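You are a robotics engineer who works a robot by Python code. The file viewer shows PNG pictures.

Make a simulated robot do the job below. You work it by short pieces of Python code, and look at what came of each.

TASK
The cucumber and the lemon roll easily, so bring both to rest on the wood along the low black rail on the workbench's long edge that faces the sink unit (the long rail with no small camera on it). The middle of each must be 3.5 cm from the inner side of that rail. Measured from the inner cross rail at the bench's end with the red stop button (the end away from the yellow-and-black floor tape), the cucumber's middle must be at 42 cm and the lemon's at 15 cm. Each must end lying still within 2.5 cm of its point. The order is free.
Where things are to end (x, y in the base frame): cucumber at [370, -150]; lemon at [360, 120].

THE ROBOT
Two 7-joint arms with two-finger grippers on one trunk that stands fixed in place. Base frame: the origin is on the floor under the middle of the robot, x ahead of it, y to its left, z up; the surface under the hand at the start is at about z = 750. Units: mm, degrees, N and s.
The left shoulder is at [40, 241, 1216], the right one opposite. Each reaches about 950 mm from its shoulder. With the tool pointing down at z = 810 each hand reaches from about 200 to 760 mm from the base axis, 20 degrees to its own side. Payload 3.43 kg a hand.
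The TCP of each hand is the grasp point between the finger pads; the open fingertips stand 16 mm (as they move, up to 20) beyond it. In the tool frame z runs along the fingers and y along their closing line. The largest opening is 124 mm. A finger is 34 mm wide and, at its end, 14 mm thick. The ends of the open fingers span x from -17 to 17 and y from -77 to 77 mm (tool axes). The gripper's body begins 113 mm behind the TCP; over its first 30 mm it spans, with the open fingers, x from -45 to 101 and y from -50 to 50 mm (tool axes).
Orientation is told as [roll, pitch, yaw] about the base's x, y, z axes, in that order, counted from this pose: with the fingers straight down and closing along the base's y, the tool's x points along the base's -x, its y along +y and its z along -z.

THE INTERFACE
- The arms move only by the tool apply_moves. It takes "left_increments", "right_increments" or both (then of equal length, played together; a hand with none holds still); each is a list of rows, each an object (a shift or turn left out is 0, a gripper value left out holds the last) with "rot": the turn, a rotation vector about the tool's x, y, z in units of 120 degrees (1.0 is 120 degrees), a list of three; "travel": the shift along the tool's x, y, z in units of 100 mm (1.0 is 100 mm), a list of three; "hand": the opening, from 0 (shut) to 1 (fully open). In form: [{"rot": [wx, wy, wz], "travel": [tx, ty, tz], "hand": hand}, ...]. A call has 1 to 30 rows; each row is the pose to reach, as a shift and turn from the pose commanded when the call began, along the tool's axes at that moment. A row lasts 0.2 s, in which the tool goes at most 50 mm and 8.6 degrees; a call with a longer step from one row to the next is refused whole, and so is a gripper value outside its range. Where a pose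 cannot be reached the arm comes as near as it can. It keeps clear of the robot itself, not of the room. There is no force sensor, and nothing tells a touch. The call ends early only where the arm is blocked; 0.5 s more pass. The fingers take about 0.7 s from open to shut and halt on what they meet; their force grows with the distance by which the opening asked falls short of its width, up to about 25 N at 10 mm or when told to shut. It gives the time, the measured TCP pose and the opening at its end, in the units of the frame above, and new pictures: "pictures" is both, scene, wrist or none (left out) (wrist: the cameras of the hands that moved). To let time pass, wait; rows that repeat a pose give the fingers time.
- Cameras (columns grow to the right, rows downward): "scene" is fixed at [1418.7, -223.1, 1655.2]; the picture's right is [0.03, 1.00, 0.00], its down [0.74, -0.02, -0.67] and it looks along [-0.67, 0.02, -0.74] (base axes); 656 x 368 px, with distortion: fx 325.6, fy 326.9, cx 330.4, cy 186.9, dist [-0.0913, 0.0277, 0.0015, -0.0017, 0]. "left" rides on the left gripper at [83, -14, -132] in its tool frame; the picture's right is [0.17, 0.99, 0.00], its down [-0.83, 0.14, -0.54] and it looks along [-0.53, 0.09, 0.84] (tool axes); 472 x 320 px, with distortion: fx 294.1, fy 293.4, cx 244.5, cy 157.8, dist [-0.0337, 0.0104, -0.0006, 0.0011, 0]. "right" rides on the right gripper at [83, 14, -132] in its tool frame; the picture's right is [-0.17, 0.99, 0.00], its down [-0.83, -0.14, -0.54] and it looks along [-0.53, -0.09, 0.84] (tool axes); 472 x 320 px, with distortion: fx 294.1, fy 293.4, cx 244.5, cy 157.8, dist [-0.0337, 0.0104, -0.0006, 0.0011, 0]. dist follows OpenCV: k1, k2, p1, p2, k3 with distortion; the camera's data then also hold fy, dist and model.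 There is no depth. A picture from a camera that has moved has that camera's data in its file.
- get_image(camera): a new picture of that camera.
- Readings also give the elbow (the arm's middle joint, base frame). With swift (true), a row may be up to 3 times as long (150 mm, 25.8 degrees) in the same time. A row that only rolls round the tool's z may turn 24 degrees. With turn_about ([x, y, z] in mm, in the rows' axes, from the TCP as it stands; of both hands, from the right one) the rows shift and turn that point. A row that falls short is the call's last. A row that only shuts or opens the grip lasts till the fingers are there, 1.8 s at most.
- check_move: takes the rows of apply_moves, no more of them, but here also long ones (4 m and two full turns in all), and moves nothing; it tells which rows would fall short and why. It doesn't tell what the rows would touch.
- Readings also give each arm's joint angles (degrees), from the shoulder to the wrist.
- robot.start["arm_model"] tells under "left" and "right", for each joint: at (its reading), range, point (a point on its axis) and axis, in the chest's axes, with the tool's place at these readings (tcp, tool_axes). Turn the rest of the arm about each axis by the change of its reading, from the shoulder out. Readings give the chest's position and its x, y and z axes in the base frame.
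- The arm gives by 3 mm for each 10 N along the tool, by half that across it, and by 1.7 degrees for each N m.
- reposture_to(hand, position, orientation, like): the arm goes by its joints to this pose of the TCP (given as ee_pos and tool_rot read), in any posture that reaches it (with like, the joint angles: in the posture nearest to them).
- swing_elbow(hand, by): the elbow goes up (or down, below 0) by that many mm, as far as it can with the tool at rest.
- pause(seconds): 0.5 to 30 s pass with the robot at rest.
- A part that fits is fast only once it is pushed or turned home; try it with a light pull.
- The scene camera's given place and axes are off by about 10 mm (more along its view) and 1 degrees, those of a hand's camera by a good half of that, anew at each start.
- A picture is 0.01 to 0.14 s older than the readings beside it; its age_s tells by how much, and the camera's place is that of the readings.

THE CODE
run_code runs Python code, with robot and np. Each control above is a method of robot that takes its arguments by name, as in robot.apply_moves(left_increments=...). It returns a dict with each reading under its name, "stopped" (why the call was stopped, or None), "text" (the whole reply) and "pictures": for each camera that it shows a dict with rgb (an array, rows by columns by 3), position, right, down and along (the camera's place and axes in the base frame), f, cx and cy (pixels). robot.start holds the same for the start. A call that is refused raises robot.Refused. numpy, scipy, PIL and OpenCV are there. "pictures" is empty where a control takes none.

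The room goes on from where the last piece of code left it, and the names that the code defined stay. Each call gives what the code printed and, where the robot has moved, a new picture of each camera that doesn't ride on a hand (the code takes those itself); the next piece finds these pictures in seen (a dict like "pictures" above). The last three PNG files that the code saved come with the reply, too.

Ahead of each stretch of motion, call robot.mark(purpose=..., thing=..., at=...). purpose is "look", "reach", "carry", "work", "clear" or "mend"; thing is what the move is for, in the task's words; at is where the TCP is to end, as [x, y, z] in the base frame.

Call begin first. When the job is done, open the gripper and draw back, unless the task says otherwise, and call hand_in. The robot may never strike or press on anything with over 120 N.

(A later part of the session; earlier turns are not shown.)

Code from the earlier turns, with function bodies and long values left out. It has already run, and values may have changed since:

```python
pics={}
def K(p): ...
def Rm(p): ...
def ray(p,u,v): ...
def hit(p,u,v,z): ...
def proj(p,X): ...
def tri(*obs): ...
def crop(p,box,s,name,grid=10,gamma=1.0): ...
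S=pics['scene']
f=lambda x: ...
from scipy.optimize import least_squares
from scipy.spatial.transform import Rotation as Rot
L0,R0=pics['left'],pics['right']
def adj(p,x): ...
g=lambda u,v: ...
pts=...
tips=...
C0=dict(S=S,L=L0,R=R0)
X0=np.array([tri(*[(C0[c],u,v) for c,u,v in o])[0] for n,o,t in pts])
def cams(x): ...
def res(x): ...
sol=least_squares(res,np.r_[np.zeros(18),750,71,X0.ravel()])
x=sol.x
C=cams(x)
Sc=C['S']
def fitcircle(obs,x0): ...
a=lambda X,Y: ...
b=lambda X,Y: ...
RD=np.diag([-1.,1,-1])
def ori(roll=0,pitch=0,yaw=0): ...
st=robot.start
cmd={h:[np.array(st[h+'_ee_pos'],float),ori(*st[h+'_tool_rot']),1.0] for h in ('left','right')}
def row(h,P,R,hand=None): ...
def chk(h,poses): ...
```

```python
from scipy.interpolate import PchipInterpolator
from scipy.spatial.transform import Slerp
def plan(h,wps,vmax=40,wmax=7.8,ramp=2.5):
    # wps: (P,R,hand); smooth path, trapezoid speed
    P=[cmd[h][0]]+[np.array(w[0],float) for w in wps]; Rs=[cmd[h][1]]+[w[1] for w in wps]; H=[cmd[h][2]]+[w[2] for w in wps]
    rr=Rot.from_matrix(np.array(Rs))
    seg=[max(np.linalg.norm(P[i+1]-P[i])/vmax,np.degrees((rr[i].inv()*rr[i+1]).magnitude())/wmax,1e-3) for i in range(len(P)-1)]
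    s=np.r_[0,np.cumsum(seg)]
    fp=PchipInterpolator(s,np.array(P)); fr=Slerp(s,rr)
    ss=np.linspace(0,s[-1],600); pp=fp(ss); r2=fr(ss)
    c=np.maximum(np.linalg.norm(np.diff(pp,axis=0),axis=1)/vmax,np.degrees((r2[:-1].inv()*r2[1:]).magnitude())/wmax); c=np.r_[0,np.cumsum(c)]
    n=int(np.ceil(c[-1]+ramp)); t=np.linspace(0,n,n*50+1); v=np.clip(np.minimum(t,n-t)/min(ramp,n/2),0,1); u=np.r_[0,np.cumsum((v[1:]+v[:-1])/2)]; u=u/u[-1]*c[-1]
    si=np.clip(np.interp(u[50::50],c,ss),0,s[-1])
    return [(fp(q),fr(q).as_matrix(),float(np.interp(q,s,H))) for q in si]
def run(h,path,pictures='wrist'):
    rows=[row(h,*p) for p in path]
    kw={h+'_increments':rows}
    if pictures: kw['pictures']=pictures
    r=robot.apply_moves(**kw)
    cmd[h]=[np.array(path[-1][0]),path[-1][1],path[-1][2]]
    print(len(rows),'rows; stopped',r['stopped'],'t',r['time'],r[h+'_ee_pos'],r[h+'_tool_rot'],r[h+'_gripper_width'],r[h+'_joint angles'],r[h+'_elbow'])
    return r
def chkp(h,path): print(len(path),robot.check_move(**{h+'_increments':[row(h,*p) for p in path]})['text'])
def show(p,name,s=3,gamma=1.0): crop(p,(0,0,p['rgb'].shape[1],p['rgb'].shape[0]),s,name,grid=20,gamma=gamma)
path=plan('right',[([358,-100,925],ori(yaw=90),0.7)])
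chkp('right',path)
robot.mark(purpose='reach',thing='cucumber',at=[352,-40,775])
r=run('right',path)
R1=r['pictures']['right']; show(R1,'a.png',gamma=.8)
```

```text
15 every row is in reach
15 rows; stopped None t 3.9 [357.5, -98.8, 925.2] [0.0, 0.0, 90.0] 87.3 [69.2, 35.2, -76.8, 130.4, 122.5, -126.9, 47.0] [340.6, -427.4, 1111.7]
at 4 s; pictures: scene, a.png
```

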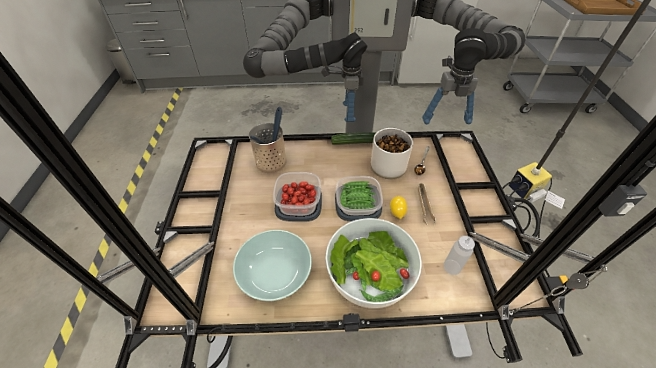

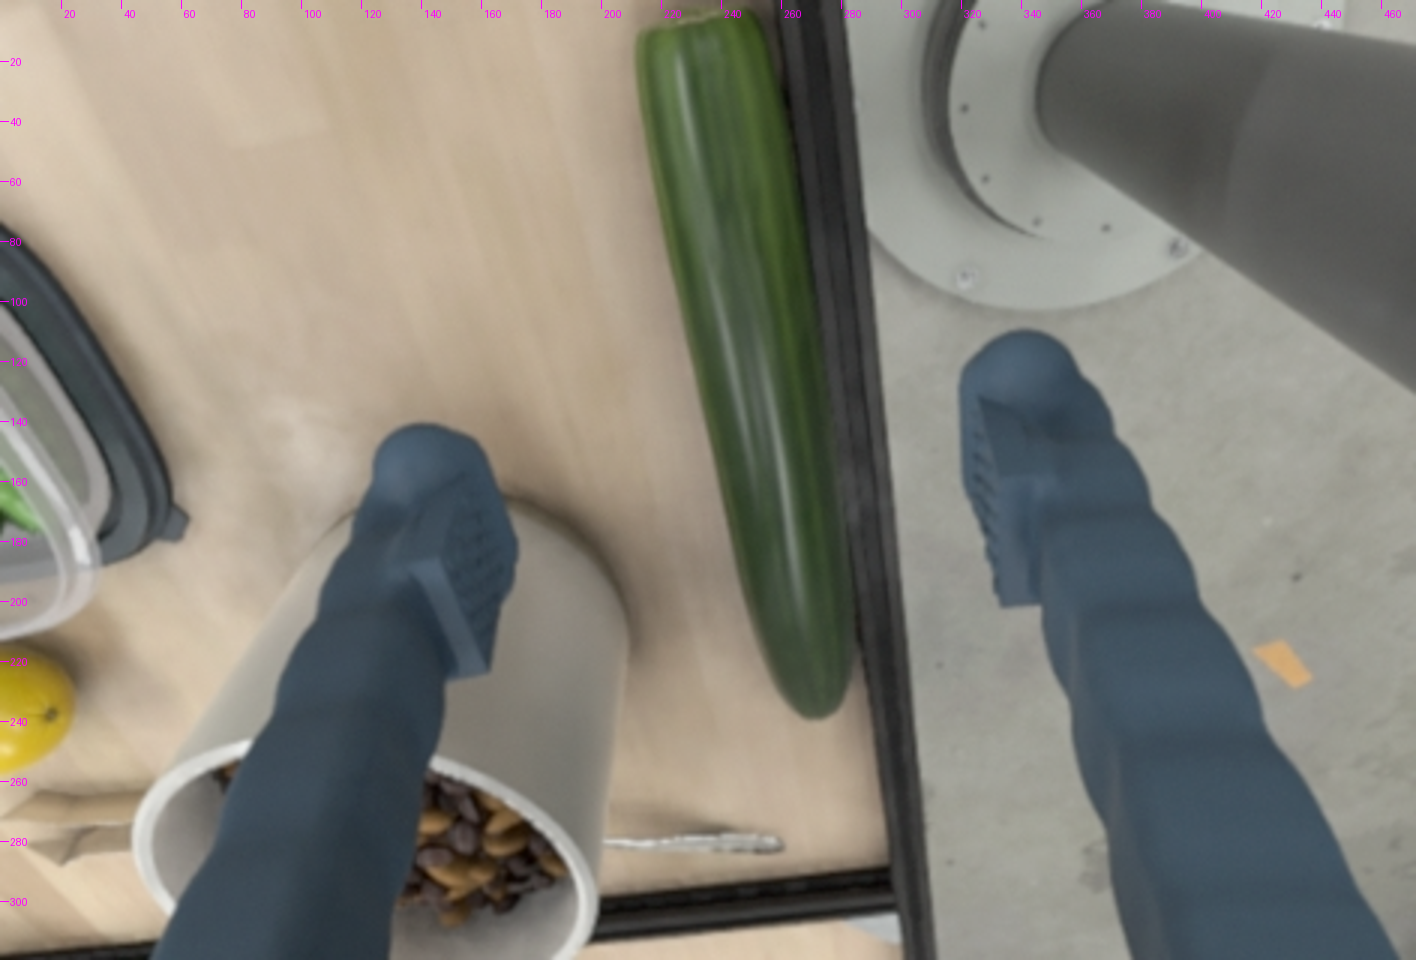

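```python
def fixcam(p,p0,c0):
    # carry the mount correction (c0 vs p0) over to picture p
    R=Rm(p); A=Rm(c0)@Rm(p0).T; q=dict(p)
    q['right'],q['down'],q['along']=A@R
    q['position']=np.array(p['position'])+R.T@(Rm(p0)@(c0['position']-p0['position'])); return q
R1c=fixcam(R1,R0,C['R'])
crop(R1,(190,0,310,130),9,'a.png',gamma=.55)
crop(R1,(210,150,330,320),7,'b.png',gamma=.55)
for q in [(638,50),(775,50),(660,200),(802,200),(708,400),(835,400),(742,600),(852,600),(700,15),(815,718)]:
    print(q,hit(R1c,*g(*q),773).round(1))
for q in [(778,10),(862,660),(890,865)]: print('rail base',q,hit(R1c,*g(*q),752).round(1))
for q in [(842,10),(880,400),(925,860)]: print('rail outer',q,hit(R1c,*g(*q),772).round(1))
for q in [(610,900),(888,867)]: print('cross base',q,hit(R1c,*g(*q),752).round(1))
print('spoon handle',tri((R1c,*g(782,844)),(Sc,428.3,145.5)))
print('jar base',[hit(R1c,*g(*q),752).round(1) for q in [(520,500),(590,550),(628,630)]])
print('stem',tri((R1c,*g(52,715)),(C['R'],*g(1358,377))))
print('tab',tri((R1c,*g(183,525)),(C['R'],*g(1203,208))))
```

```text
(638, 50) [ 375.2 -155.1  773. ]
(775, 50) [ 335.7 -148.2  773. ]
(660, 200) [ 378.1 -111.2  773. ]
(802, 200) [ 333.7 -103.5  773. ]
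(708, 400) [376.4 -38.1 773. ]
(835, 400) [331.3 -30.3 773. ]
(742, 600) [379.9  56.9 773. ]
(852, 600) [334.6  64.8 773. ]
(700, 15) [ 355.6 -161.   773. ]
(815, 718) [358.5 133.1 773. ]
rail base (778, 10) [ 332.7 -156.7  752. ]
rail base (862, 660) [333.  120.9 752. ]
rail base (890, 865) [332.1 285.9 752. ]
rail outer (842, 10) [ 315.2 -155.3  772. ]
rail outer (880, 400) [315.2 -27.  772. ]
rail outer (925, 860) [314.  253.9 772. ]
cross base (610, 900) [499.3 292.7 752. ]
cross base (888, 867) [333.3 287.6 752. ]
spoon handle (array([388.5, 241. , 762.7]), [[0.2, 0.4], [-0.1, 0.1]])
jar base [array([464.9,   5.3, 752. ]), array([442.8,  35.7, 752. ]), array([437.5,  83.6, 752. ])]
stem (array([694.9,  56.4, 785.4]), [[-1.4, -2.8], [3.7, -0.4]])
tab (array([616.5,  -7.2, 747. ]), [[-1.0, -2.0], [2.4, -0.4]])
at 4 s; pictures: a.png, b.png
```

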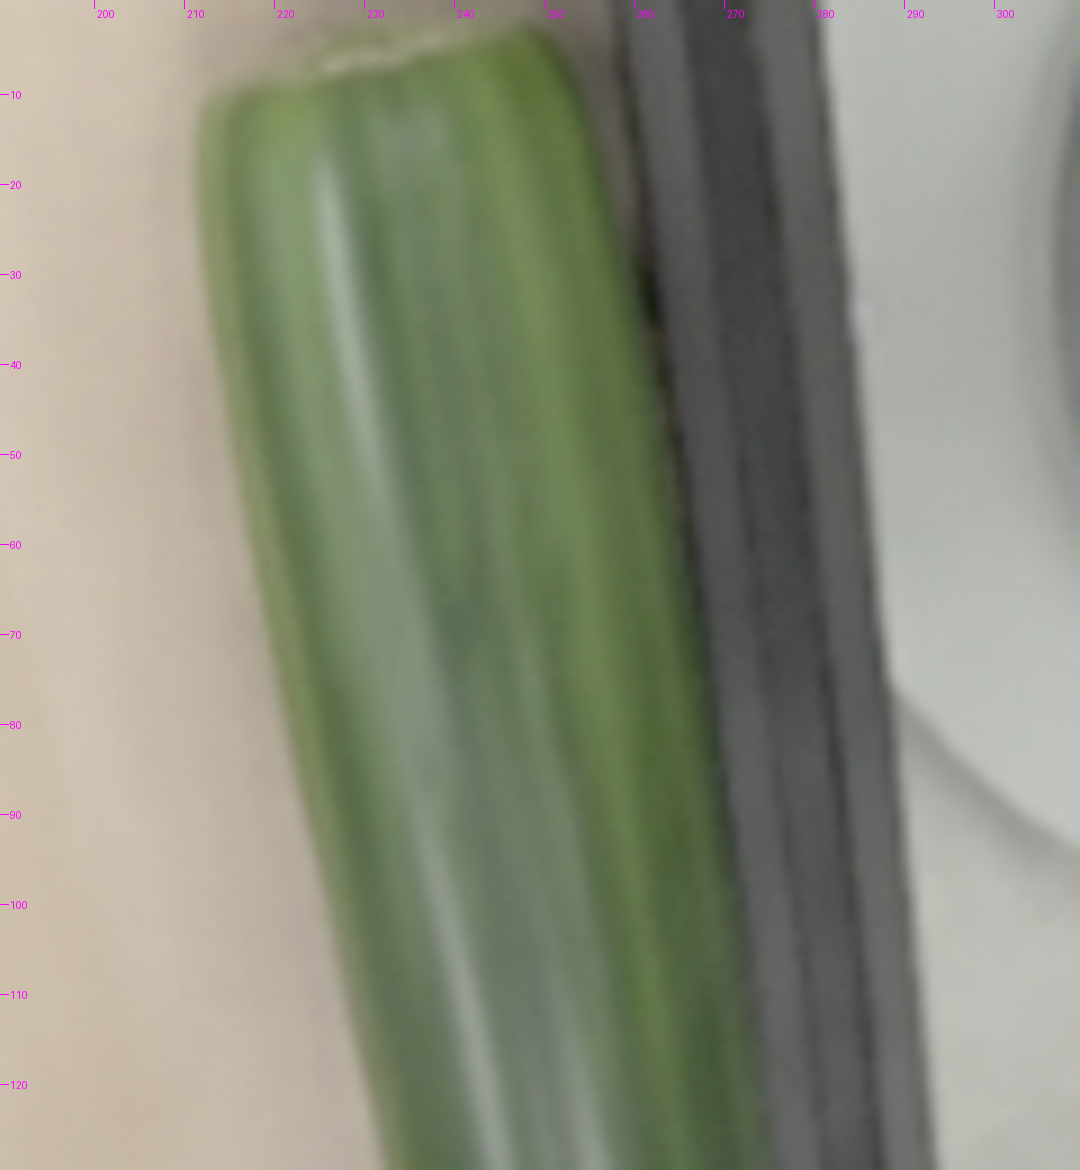

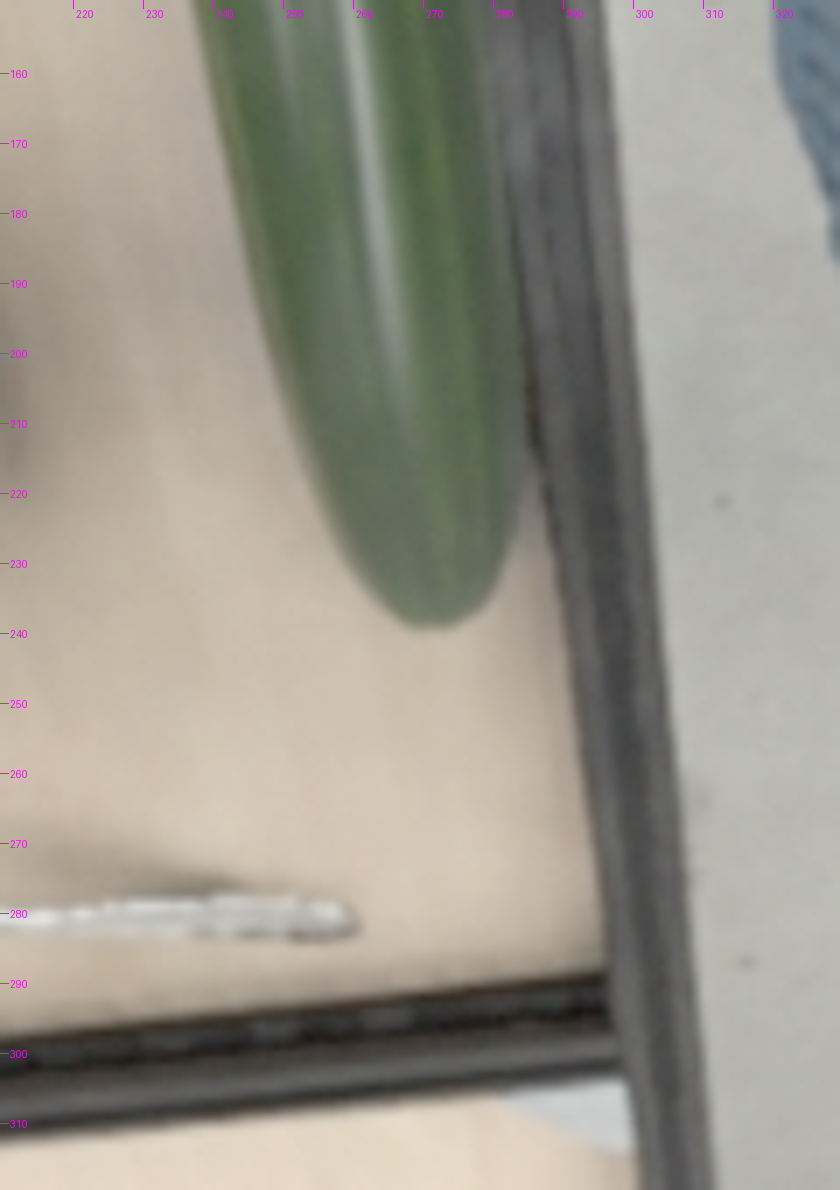

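```python
def edge(p,pts_,axis,sign,half=3):
    # sub-pixel edge along rows(axis=0: scan in u) or columns
    G=p['rgb'].astype(float).mean(2); out=[]
    for u,v in pts_:
        u=int(round(u));v=int(round(v))
        pr=G[v,u-half-1:u+half+2] if axis==0 else G[v-half-1:v+half+2,u]
        d=np.clip(sign*np.diff(pr),0,None); k=d.argmax(); lo=max(k-1,0); hi=min(k+2,len(d))
        c=(d[lo:hi]*np.arange(lo,hi)).sum()/d[lo:hi].sum()+.5-half-1
        out.append((u+c,v) if axis==0 else (u,v+c))
    return out
lin=lambda a,b,n:[tuple(np.array(a)+(np.array(b)-np.array(a))*t) for t in np.linspace(0,1,n)]
E={}
E['R1_out']=edge(R1,lin(g(842,20),g(930,940),8),0,1)
E['R1_in']=edge(R1,lin(g(866,690),g(888,850),3),0,-1)
E['R1_cross']=edge(R1,lin(g(620,899),g(870,869),4)+lin(g(20,950),g(130,942),2),1,-1)
E['S_out']=edge(S,lin((200,137),(245,136),3)+lin((287,134.7),(325,133.5),3)+lin((412,131.5),(465,130.5),3),1,-1,2)
E['S_in']=edge(S,lin((240,141.3),(246,141),2)+lin((290,140),(322,139),3)+lin((416,137),(427,136.8),2),1,1,2)
E['S_cross']=edge(S,lin((433,142),(464.5,226),6)+lin((477,262),(488,292),2),0,-1)
E['L_cross']=edge(L0,lin(g(912,20),g(768,620),6),0,-1,4)
for k,v in E.items(): print(k,np.round(v,1).tolist())
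pts2=pts+[('stem',[('R1',*g(52,715)),('R',*g(1358,377))],0),('tab',[('R1',*g(183,525)),('R',*g(1203,208))],0),('sph',[('R1',*g(782,844)),('S',428.3,145.3)],0)]
def cams2(x):
    c=cams(x); c['R1']=adj(fixcam(R1,R0,c['R']),x[26:32]); return c
def res2(x):
    C=cams2(x); r=list(x[:3]/8)+list(x[3:6]/.8)+list(x[6:9]/4)+list(x[9:12]/.5)+list(x[12:15]/4)+list(x[15:18]/.5)+list(x[26:29]/.7)+list(x[29:32]/.12)
    zt,w,xr,al,yc,hr,wr,_=x[18:26]; r+=[(zt-750)/5,(w-71)/3,(hr-20)/1,(wr-20)/1,_]
    X=x[32:].reshape(-1,3)
    for (n,o,t),P in zip(pts2,X):
        for c,u,v in o: r+=list((proj(C[c],P)[0]-[u,v])/.8)
        if t: r.append((P[2]-zt)/.5)
    for tcp,s,uv in tips: r+=list((proj(C['S'],np.array(tcp)+[0,s*w,-9])[0]-uv)/.7)
    ex=np.array([np.cos(np.radians(al)),np.sin(np.radians(al)),0]); ey=np.array([-ex[1],ex[0],0])
    for k,v in E.items():
        c,kind=k.split('_'); sg=3.5 if c=='S' else 1.5
        for u,vv in v:
            if kind=='out': r.append((hit(C[c],u,vv,zt+hr)@ex-(xr-wr))/sg)
            elif kind=='in': r.append((hit(C[c],u,vv,zt)@ex-xr)/sg/1.5)
            else: r.append((hit(C[c],u,vv,zt)@ey-yc)/3)
    return np.array(r)
X02=np.r_[x[20:],695,56,785,616,-7,755,388,241,762]
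s2=least_squares(res2,np.r_[x[:20],333,0,275,20,20,0,np.zeros(6),X02],loss='soft_l1')
x2=s2.x; np.set_printoptions(suppress=True,precision=2); print(x2[:32],s2.cost)
cov=np.linalg.inv(s2.jac.T@s2.jac); print(np.sqrt(np.diag(cov))[18:26])
for (n,o,t),P in zip(pts2,x2[32:].reshape(-1,3)): print(n,P.round(1))
C2=cams2(x2)
for q in [(638,50),(775,50),(660,200),(802,200),(708,400),(835,400),(742,600),(852,600),(700,15),(815,718)]:
    print(q,hit(C2['R1'],*g(*q),x2[18]+22).round(1))
```

```text
R1_out [[281.3, 6.0], [285.8, 50.0], [290.4, 94.0], [294.6, 138.0], [298.9, 182.0], [302.9, 225.0], [307.3, 269.0], [311.4, 313.0]]
R1_in [[288.7, 230.0], [291.8, 256.0], [295.4, 283.0]]
R1_cross [[206.0, 297.5], [234.0, 294.5], [262.0, 291.7], [290.0, 288.4], [6.0, 316.7], [43.0, 313.6]]
S_out [[200.0, 137.2], [222.0, 136.6], [245.0, 135.8], [287.0, 134.3], [306.0, 133.7], [325.0, 133.2], [412.0, 131.4], [438.0, 130.8], [465.0, 130.3]]
S_in [[240.0, 141.8], [246.0, 141.8], [290.0, 140.1], [306.0, 139.8], [322.0, 139.5], [416.0, 137.4], [427.0, 136.9]]
S_cross [[432.4, 142.0], [439.0, 159.0], [445.4, 176.0], [451.5, 192.0], [457.9, 209.0], [463.9, 226.0], [477.2, 262.0], [487.9, 292.0]]
L_cross [[303.8, 6.0], [293.7, 46.0], [283.9, 86.0], [274.1, 126.0], [264.2, 166.0], [254.5, 206.0]]
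[-14.38  13.12   3.4    0.03  -0.36  -0.38  -0.88  -1.45   2.85  -0.22
  -0.36  -0.03  -2.64   0.81  -1.55   0.36   0.38  -0.11 757.13  71.4
 332.85   0.32 264.53  19.45  19.36  -0.    -0.06  -0.05  -0.07  -0.02
   0.02  -0.01] 8.739247034135705
[3.38 1.16 2.13 0.3  3.81 1.07 0.94 1.  ]
k1 [939.2 140.7 757.1]
k2 [1036.3   80.4  757.1]
screw [1105.1  104.1  775.5]
p1 [814.5 174.8 757.2]
p2 [848.8 175.3 757.2]
br [789.4 401.2 775.2]
spoon [536.4 169.7 770.9]
lemon [722.8  49.5 784.5]
t1 [973.  -61.1 778.5]
t2 [ 622.6 -279.4  798.7]
t3 [ 661.9 -244.9  793.7]
t4 [ 632.7 -340.7  793.4]
t5 [ 650.  -322.8  796.3]
t6 [ 672.9 -340.7  796.3]
t7 [ 690.8 -307.1  798.4]
t8 [ 697.9 -266.   797.5]
stem [688.1  51.7 786.4]
tab [609.  -12.4 751.5]
sph [387.7 240.5 755.7]
(638, 50) [ 373.6 -160.4  779.1]
(775, 50) [ 335.2 -153.8  779.1]
(660, 200) [ 376.4 -117.8  779.1]
(802, 200) [ 333.1 -110.3  779.1]
(708, 400) [374.5 -46.9 779.1]
(835, 400) [330.7 -39.3 779.1]
(742, 600) [377.8  44.9 779.1]
(852, 600) [333.8  52.6 779.1]
(700, 15) [ 354.6 -166.2  779.1]
(815, 718) [356.9 118.3 779.1]
at 4 s; pictures: none, as the robot has not moved
```

```python
Rg=Rot.from_euler('y',10,degrees=True).as_matrix()@ori(yaw=90)
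chk('right',[([362,-28,835],Rg),([355,-28,790],Rg),([368,-150,790],Rg),([380,-150,900],Rg)])
path=plan('right',[([362,-28,838],Rg,0.5)],vmax=35)
r=run('right',path)
R2=r['pictures']['right']; show(R2,'a.png',gamma=.7)
```

```text
every row is in reach
6 rows; stopped None t 5.8 [361.6, -25.4, 835.4] [10.1, 0.0, 90.1] 66.7 [59.1, 22.3, -78.8, 111.5, 116.2, -123.8, 38.9] [345.4, -353.4, 1039.2]
at 6 s; pictures: scene, a.png
```

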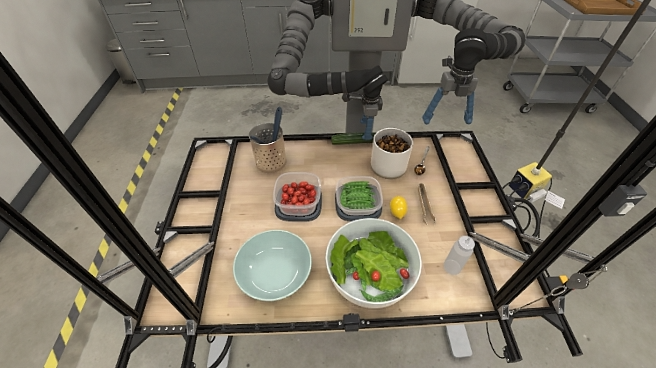

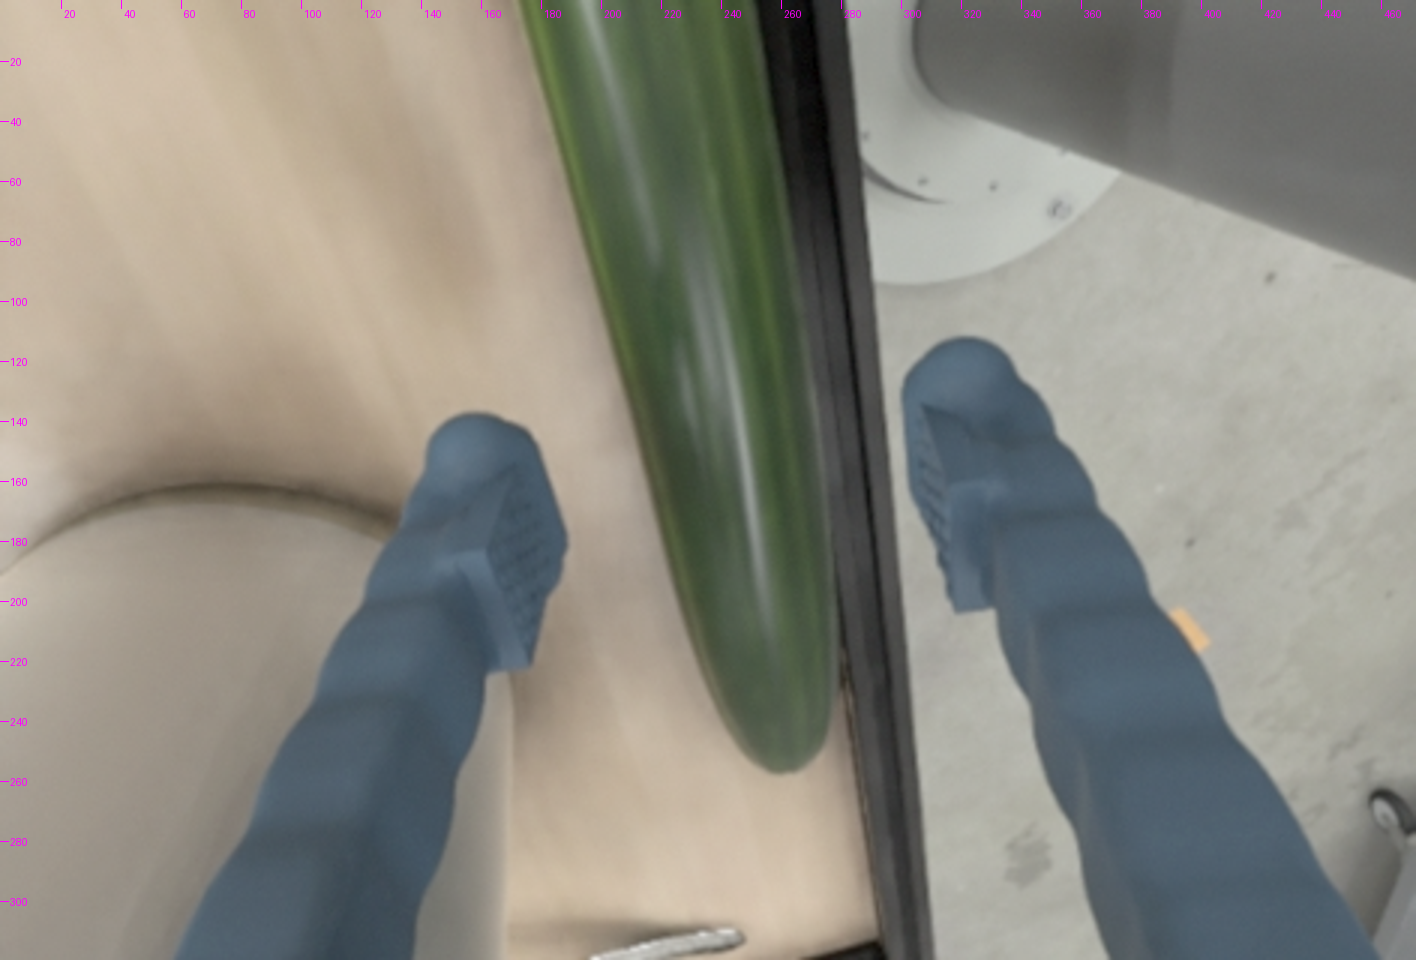

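```python
r=robot.get_image(camera='right'); print(r['text'])
R2=r['pictures']['right']; S2=seen['scene']
crop(R2,(160,200,330,320),8,'a.png',gamma=.55)
crop(R2,(120,0,360,230),5,'b.png',gamma=.55)
crop(S2,(330,90,420,160),12,'c.png',gamma=.7)
```

```text
taken
at 6 s; pictures: a.png, b.png, c.png
```

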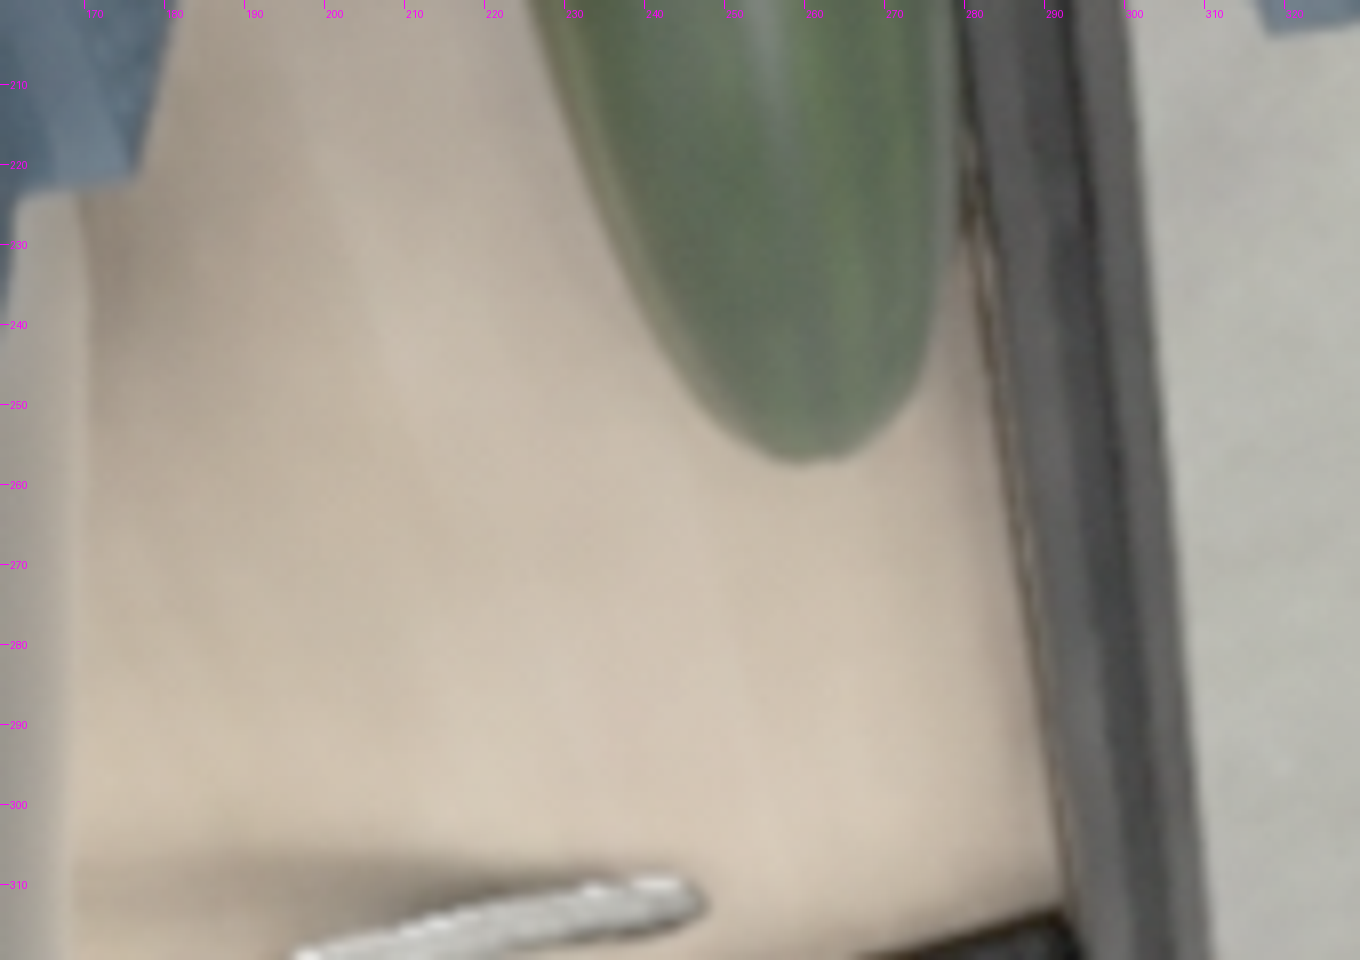

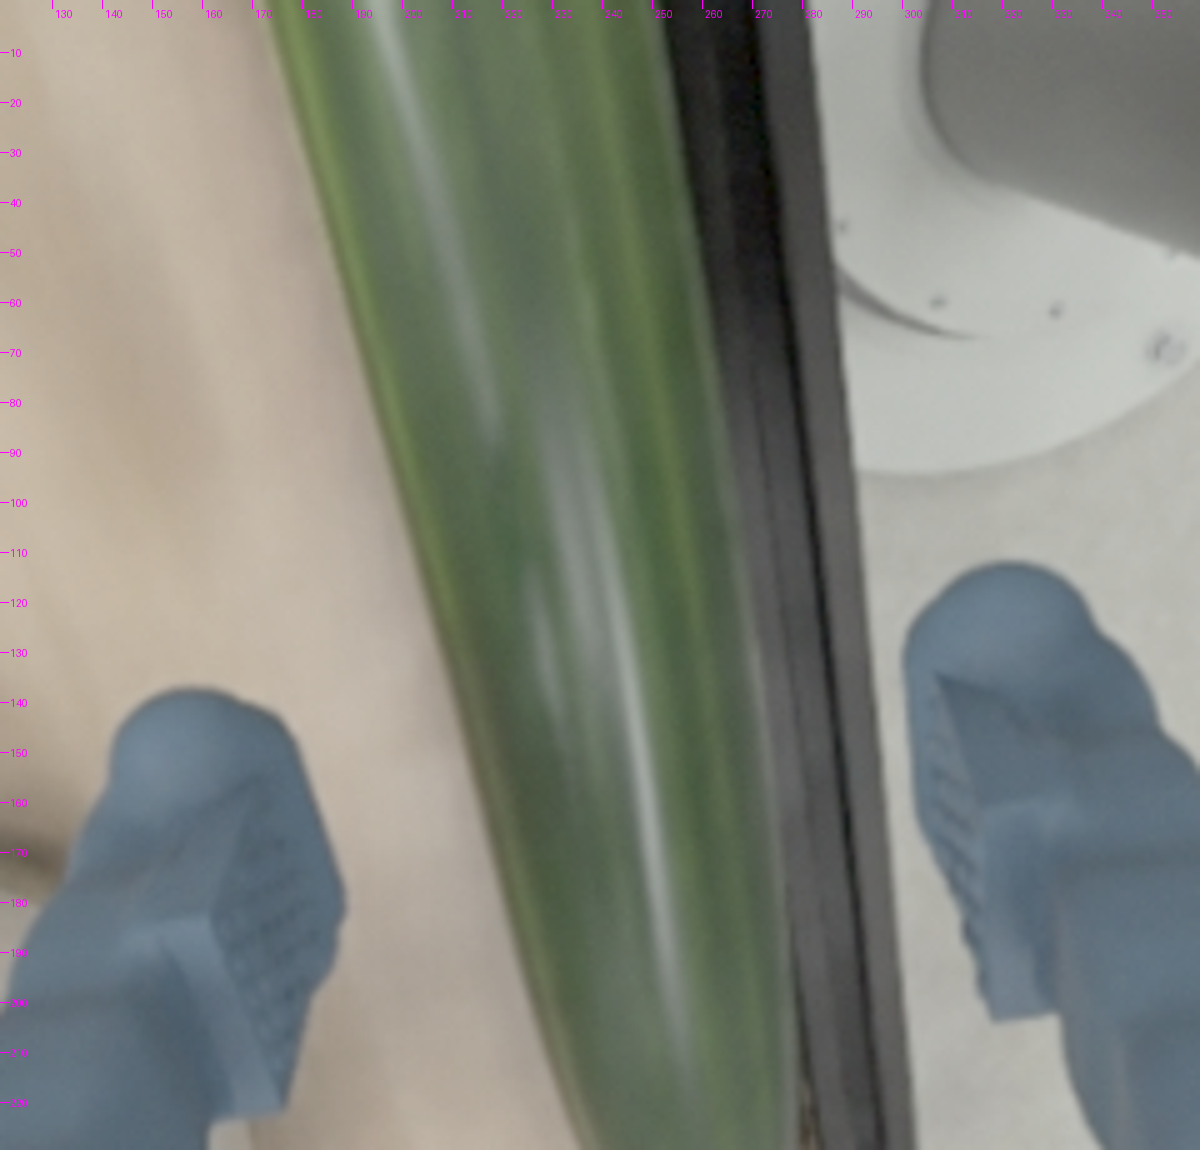

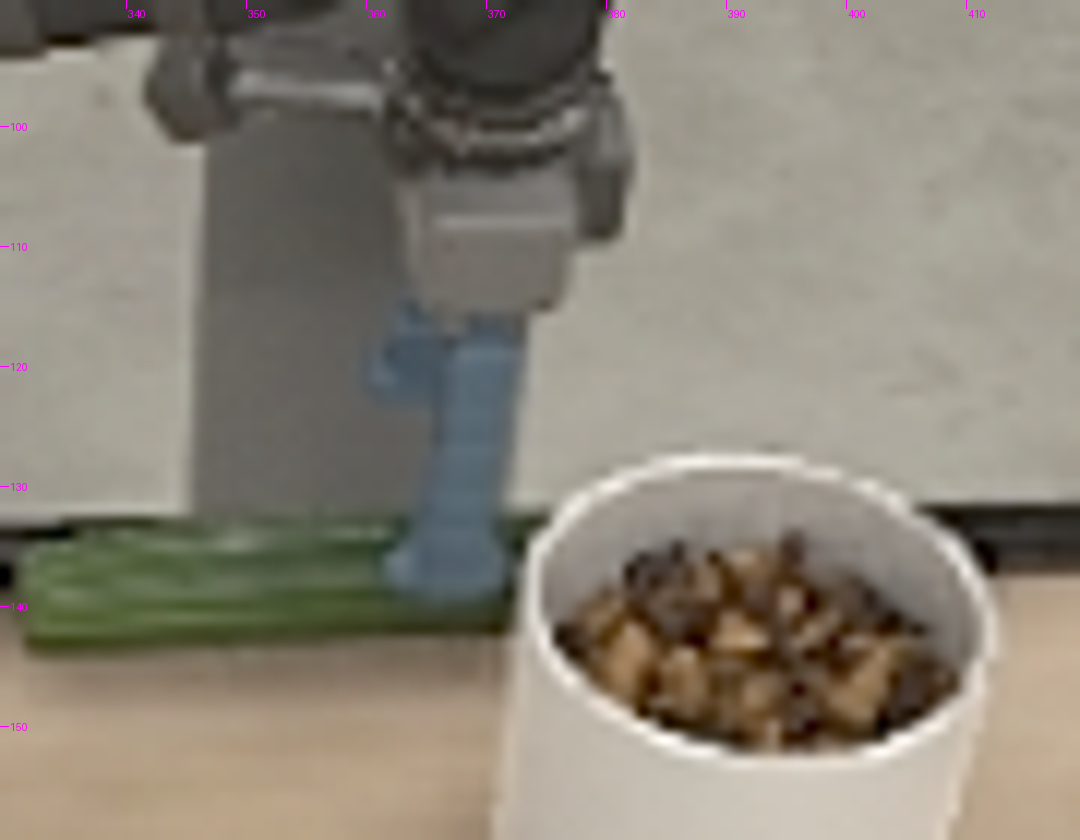

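```python
print({k:v for k,v in r.items() if k not in('pictures',)}); print(R2['position'],R2['along'])
E['R2_out']=edge(R2,lin((282,6),(310.5,313),8),0,1)
E['R2_cross']=edge(R2,lin((274,317),(288,314),3),1,-1,1)
print(np.round(E['R2_out'],1).tolist(),np.round(E['R2_cross'],1).tolist())
pts2=pts+[('stem',[('R1',*g(52,715)),('R',*g(1358,377))],0),('tab',[('R1',*g(183,525)),('R',*g(1203,208))],0),('sph',[('R1',260.3,281),('S',428.3,145.3),('R2',247.8,312.3)],0),
 ('dot1',[('R1',*g(1296,577)),('R2',*g(1190,542))],0),('bolt',[('R1',*g(1177,248)),('R2',352.7,69.3)],0),('b2',[('R1',*g(1106,228)),('R2',330.7,61.7)],0),('b3',[('R1',*g(1037,222)),('R2',307,59.8)],0),('wdot',[('R1',*g(1268,521)),('R2',*g(1160,490))],0),
 ('cuctip',[('R1',270.8,239.2),('R2',260,257.2)],0)]
def cams2(x):
    c=cams(x); c['R1']=adj(fixcam(R1,R0,c['R']),x[26:32]); c['R2']=adj(fixcam(R2,R0,c['R']),x[32:38]); return c
def res2(x):
    C=cams2(x); r=list(x[:3]/8)+list(x[3:6]/.8)+list(x[6:9]/4)+list(x[9:12]/.5)+list(x[12:15]/4)+list(x[15:18]/.5)+list(x[26:29]/.7)+list(x[29:32]/.12)+list(x[32:35]/.7)+list(x[35:38]/.12)
    zt,w,xr,al,yc,hr,wr,_=x[18:26]; r+=[(zt-750)/5,(w-71)/3,(hr-20)/1,(wr-20)/1,_]
    X=x[38:].reshape(-1,3)
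    for (n,o,t),P in zip(pts2,X):
        for c,u,v in o: r+=list((proj(C[c],P)[0]-[u,v])/.8)
        if t: r.append((P[2]-zt)/.5)
        if n in('dot1','wdot'): r.append(P[2]/2)
    for tcp,s,uv in tips: r+=list((proj(C['S'],np.array(tcp)+[0,s*w,-9])[0]-uv)/.7)
    ex=np.array([np.cos(np.radians(al)),np.sin(np.radians(al)),0]); ey=np.array([-ex[1],ex[0],0])
    for k,v in E.items():
        c,kind=k.split('_'); sg=3.5 if c=='S' else 1.
        for u,vv in v:
            if kind=='out': r.append((hit(C[c],u,vv,zt+hr)@ex-(xr-wr))/sg)
            elif kind=='in': r.append((hit(C[c],u,vv,zt)@ex-xr)/sg/1.5)
            else: r.append((hit(C[c],u,vv,zt)@ey-yc)/3)
    return np.array(r)
CC=dict(C2,R2=R2)
X03=np.array([tri(*[(CC[c],u,v) for c,u,v in o])[0] for n,o,t in pts2]); 
s2=least_squares(res2,np.r_[x2[:32],np.zeros(6),X03.ravel()],loss='soft_l1')
x3=s2.x; print(x3[:38],s2.cost)
cov=np.linalg.inv(s2.jac.T@s2.jac); print(np.sqrt(np.diag(cov))[18:26])
for (n,o,t),P in zip(pts2,x3[38:].reshape(-1,3)): print(n,P.round(1))
C3=cams2(x3)
# cucumber cylinder from silhouettes
sil=[('R1',g(708,400)),('R1',g(835,400)),('R2',(193.3,70)),('R2',(262.5,70)),('R2',(187,47)),('R2',(259,47))]
def rc(y):
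    o=[]
    for c,(u,v) in sil:
        d=ray(C3[c],u,v); n=np.cross(d,[0,1,0]); n/=np.linalg.norm(n); o.append(abs((np.array([y[0],0,y[1]])-C3[c]['position'])@n)-y[2])
    return o
s=least_squares(rc,[354,775,22]); print(s.x,s.fun)
```

```text
{'stopped': None, 'text': 'taken', 'taken': ''}
[ 371.7 -108.1  968.3] [-0.06  0.53 -0.85]
[[282.1, 6.0], [286.3, 50.0], [290.6, 94.0], [294.6, 138.0], [298.7, 181.0], [302.7, 225.0], [306.8, 269.0], [310.7, 313.0]] [[274.0, 317.5], [281.0, 315.5], [288.0, 313.4]]
[-17.43  10.18   5.57   0.1   -0.56  -0.54  -1.19  -0.95   2.73  -0.15
  -0.28  -0.1   -2.7    1.3   -2.42   0.34   0.35  -0.21 755.67  71.4
 333.27   0.22 266.62  19.29  19.27   0.     0.37   0.03  -0.07   0.
   0.02  -0.02  -0.54  -0.08   0.06  -0.02   0.01   0.01] 10.388487728409775
[3.09 1.16 1.95 0.29 3.55 1.14 0.8  1.  ]
k1 [939.  141.  755.6]
k2 [1036.    80.5  755.6]
screw [1104.9  104.1  773.9]
p1 [814.4 175.3 755.7]
p2 [848.7 175.8 755.7]
br [789.6 402.3 773.9]
spoon [535.9 170.5 769. ]
lemon [723.1  49.3 783.9]
t1 [972.9 -61.7 778.1]
t2 [ 622.4 -279.2  798.2]
t3 [ 661.7 -244.8  793.3]
t4 [ 632.4 -340.6  792.9]
t5 [ 649.7 -322.7  795.9]
t6 [ 672.6 -340.7  795.9]
t7 [ 690.5 -307.1  798. ]
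t8 [ 697.7 -266.   797.1]
stem [688.   51.  786.4]
tab [609.2 -12.7 751.2]
sph [387.8 241.1 755.2]
dot1 [-371.4  801.5    0. ]
bolt [-110.4  212.8   61.3]
b2 [  1.9 146.5 141.4]
b3 [ 78.2 122.5 155.3]
wdot [-311.3  685.1    0. ]
cuctip [358.9 126.9 771.5]
[353.36 766.76  22.76] [-0.02 -0.01 -0.1   0.11  0.12 -0.1 ]
at 6 s; pictures: none, as the robot has not moved
```

```python
path=plan('right',[([357.5,-26,787],Rg,0.5)],vmax=22,ramp=2)
path+= [(path[-1][0],Rg,0.0)]
r=run('right',path)
R3=r['pictures']['right']; show(R3,'a.png',gamma=.7)
```

```text
6 rows; stopped None t 8.4 [358.7, -25.1, 786.3] [10.1, 0.1, 90.1] 41.4 [52.1, 21.7, -78.2, 108.3, 107.8, -122.2, 34.1] [321.2, -347.6, 1005.6]
at 8 s; pictures: scene, a.png
```

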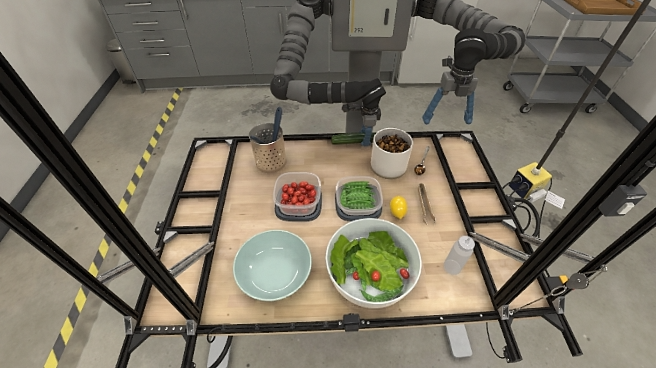

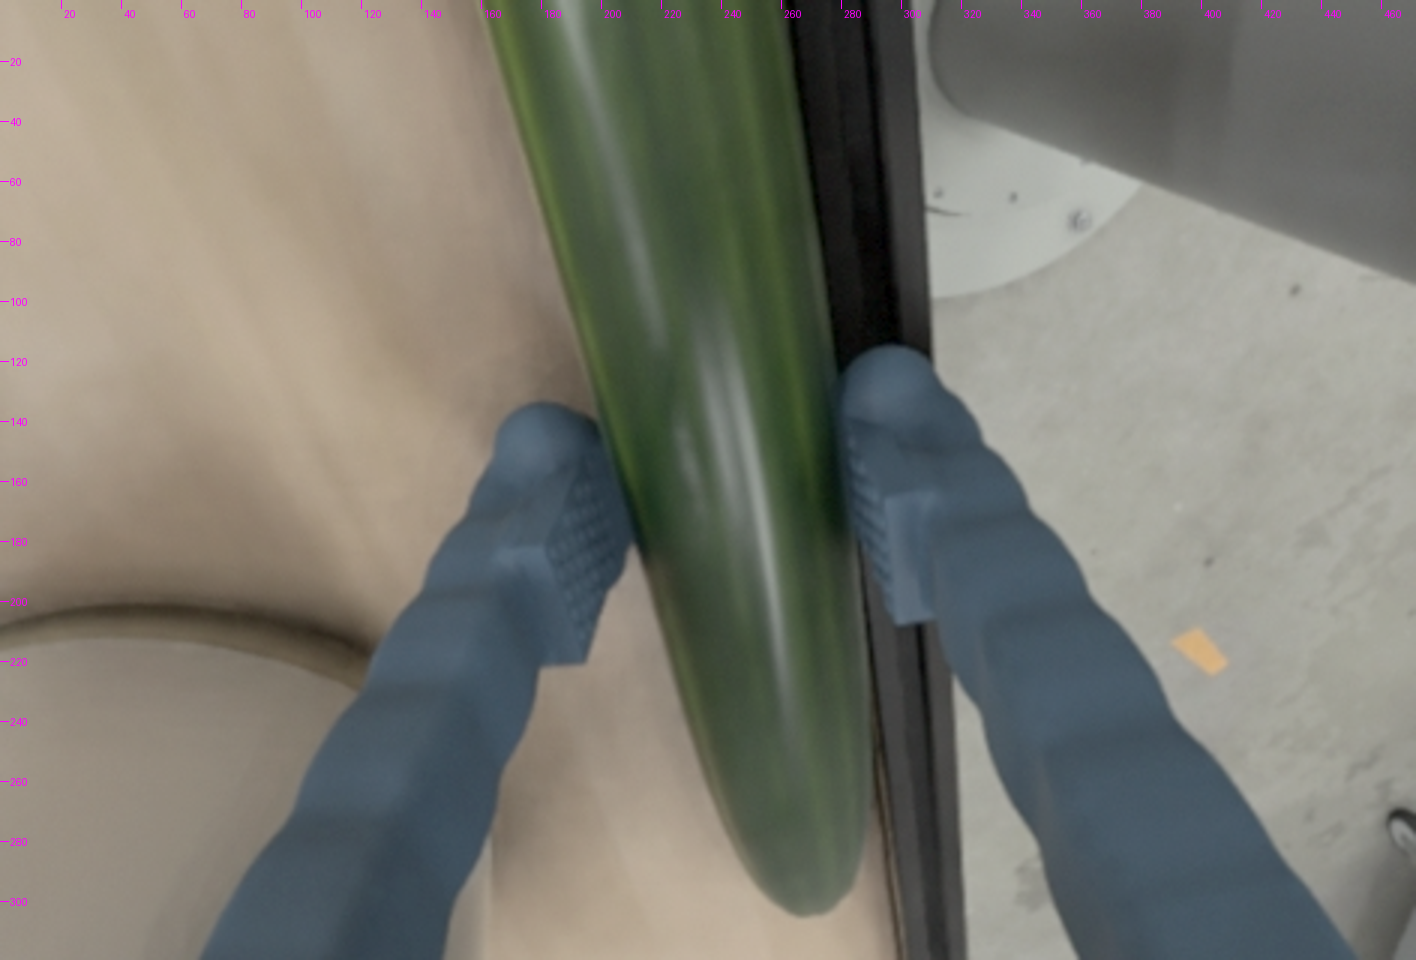

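```python
robot.mark(purpose='carry',thing='cucumber',at=[370,-156,786])
path=plan('right',[([363,-34,798],Rg,0),([369,-90,801],Rg,0),([370,-148,797],Rg,0),([370,-156,787],Rg,0)],vmax=22,ramp=3)
r=run('right',path)
R4=r['pictures']['right']; show(R4,'a.png',gamma=.7)
S4=robot.get_image(camera='scene')['pictures']['scene']; crop(S4,(280,100,400,170),12,'b.png',gamma=.7)
```

```text
10 rows; stopped None t 10.8 [370.0, -154.3, 787.9] [10.1, -0.1, 90.3] 41.4 [47.5, 40.2, -70.6, 115.7, 108.4, -121.1, 21.0] [266.5, -454.9, 1023.3]
at 11 s; pictures: scene, a.png, b.png
```

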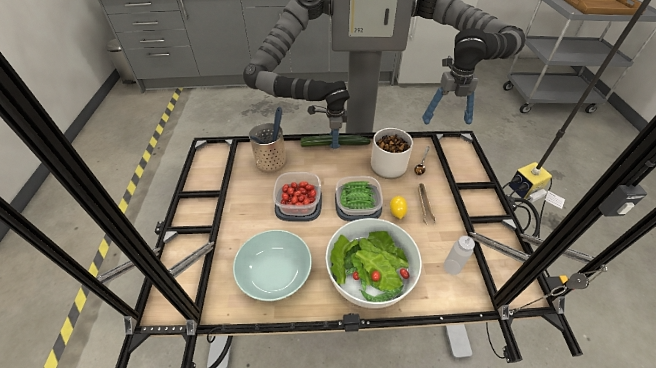

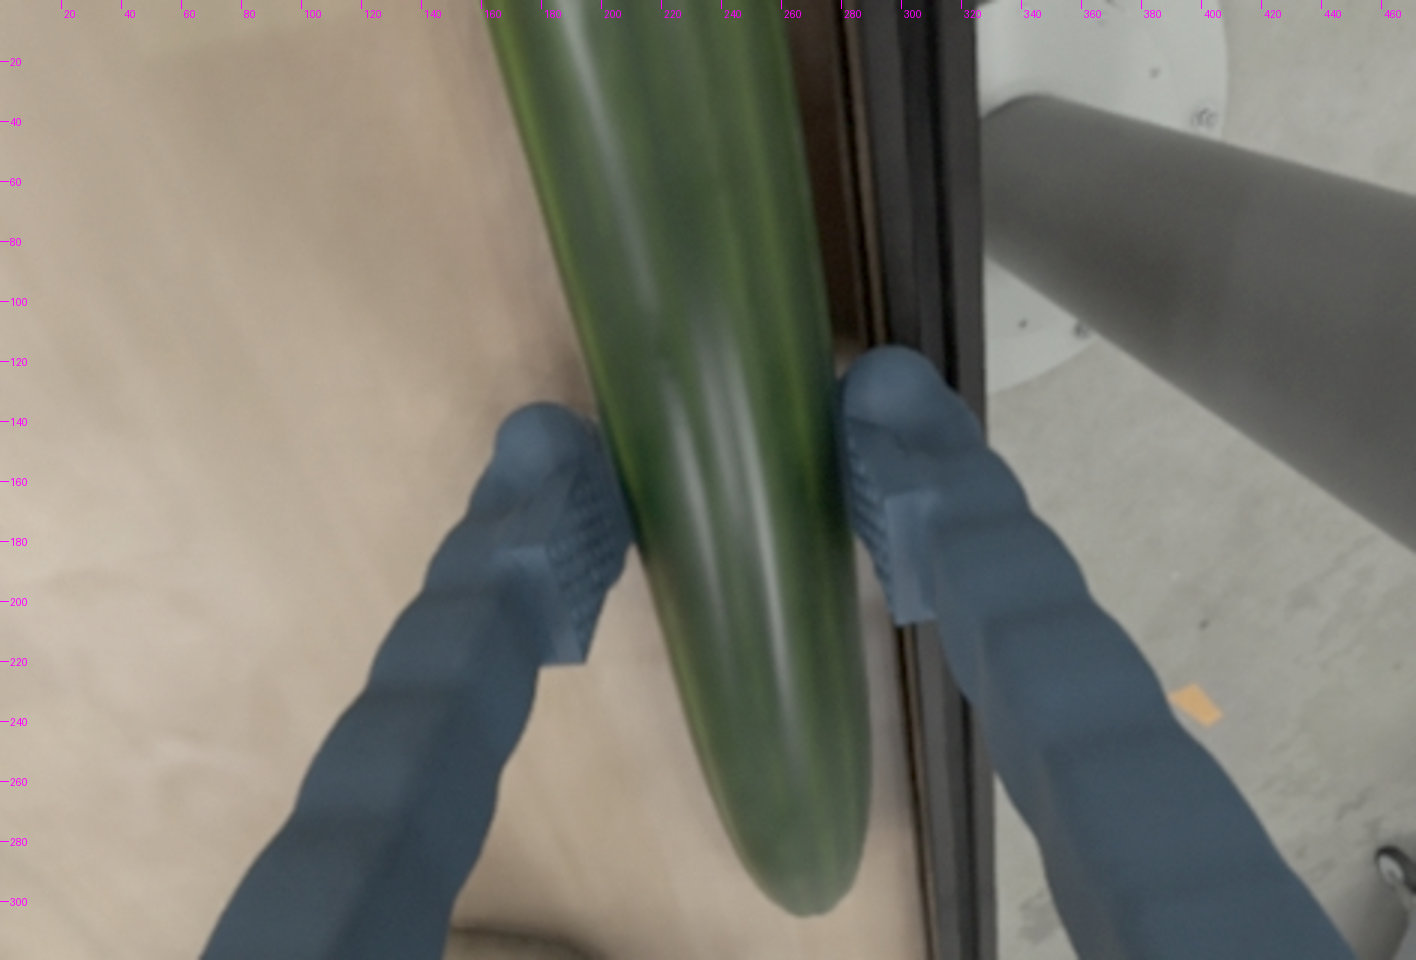

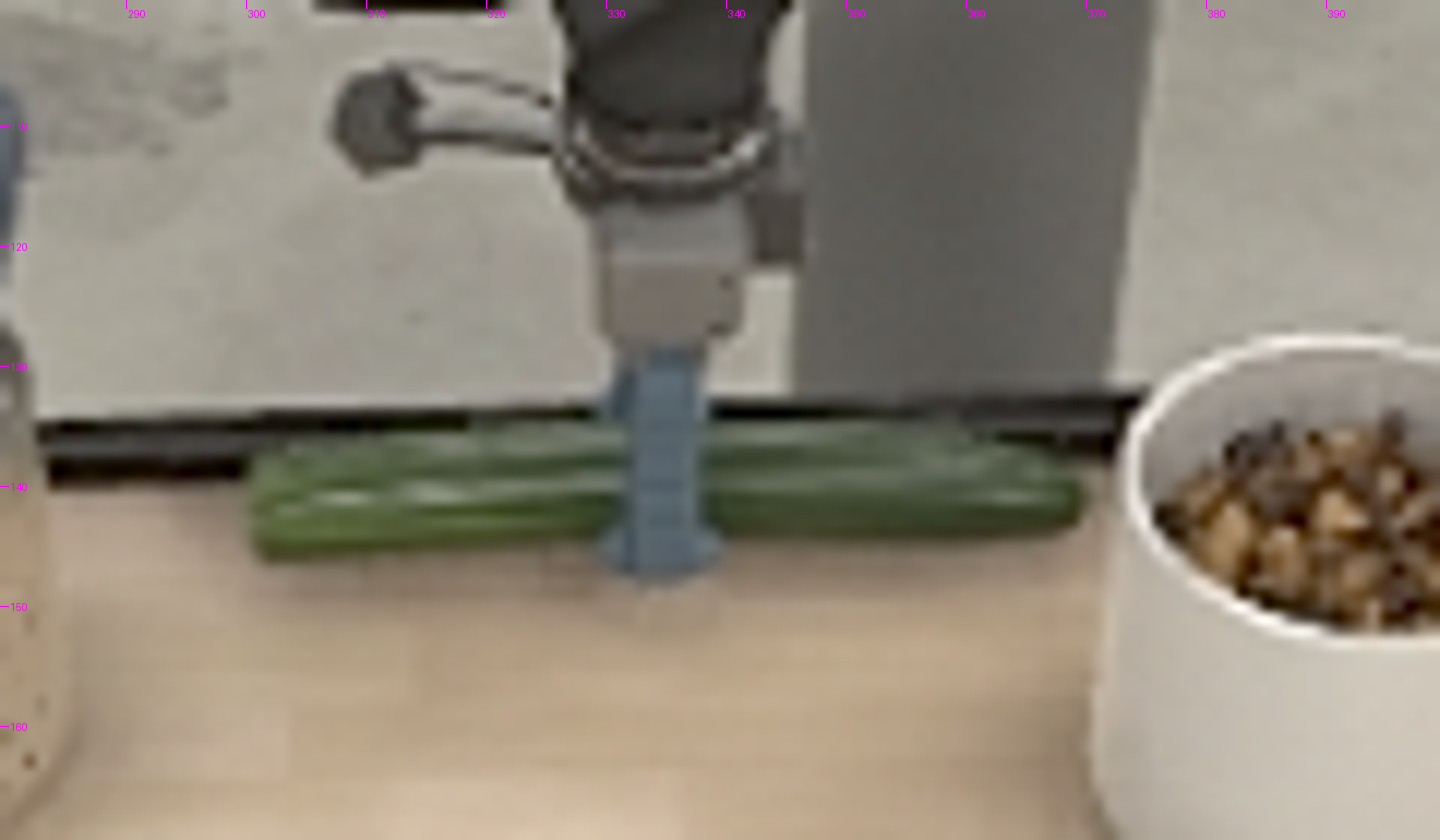

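```python
robot.mark(purpose='clear',thing='cucumber',at=[390,-170,930])
Pp=np.array([370,-156,785.5])
r=run('right',[(Pp,Rg,0.0),(Pp,Rg,0.33),(Pp,Rg,0.40),(Pp,Rg,0.50)])
R5=r['pictures']['right']; show(R5,'a.png',gamma=.7)
```

```text
4 rows; stopped None t 12.0 [371.2, -154.6, 785.6] [10.1, 0.2, 90.1] 62.5 [47.3, 40.0, -70.6, 115.4, 107.9, -120.9, 20.8] [265.5, -452.8, 1019.7]
at 12 s; pictures: scene, a.png
```

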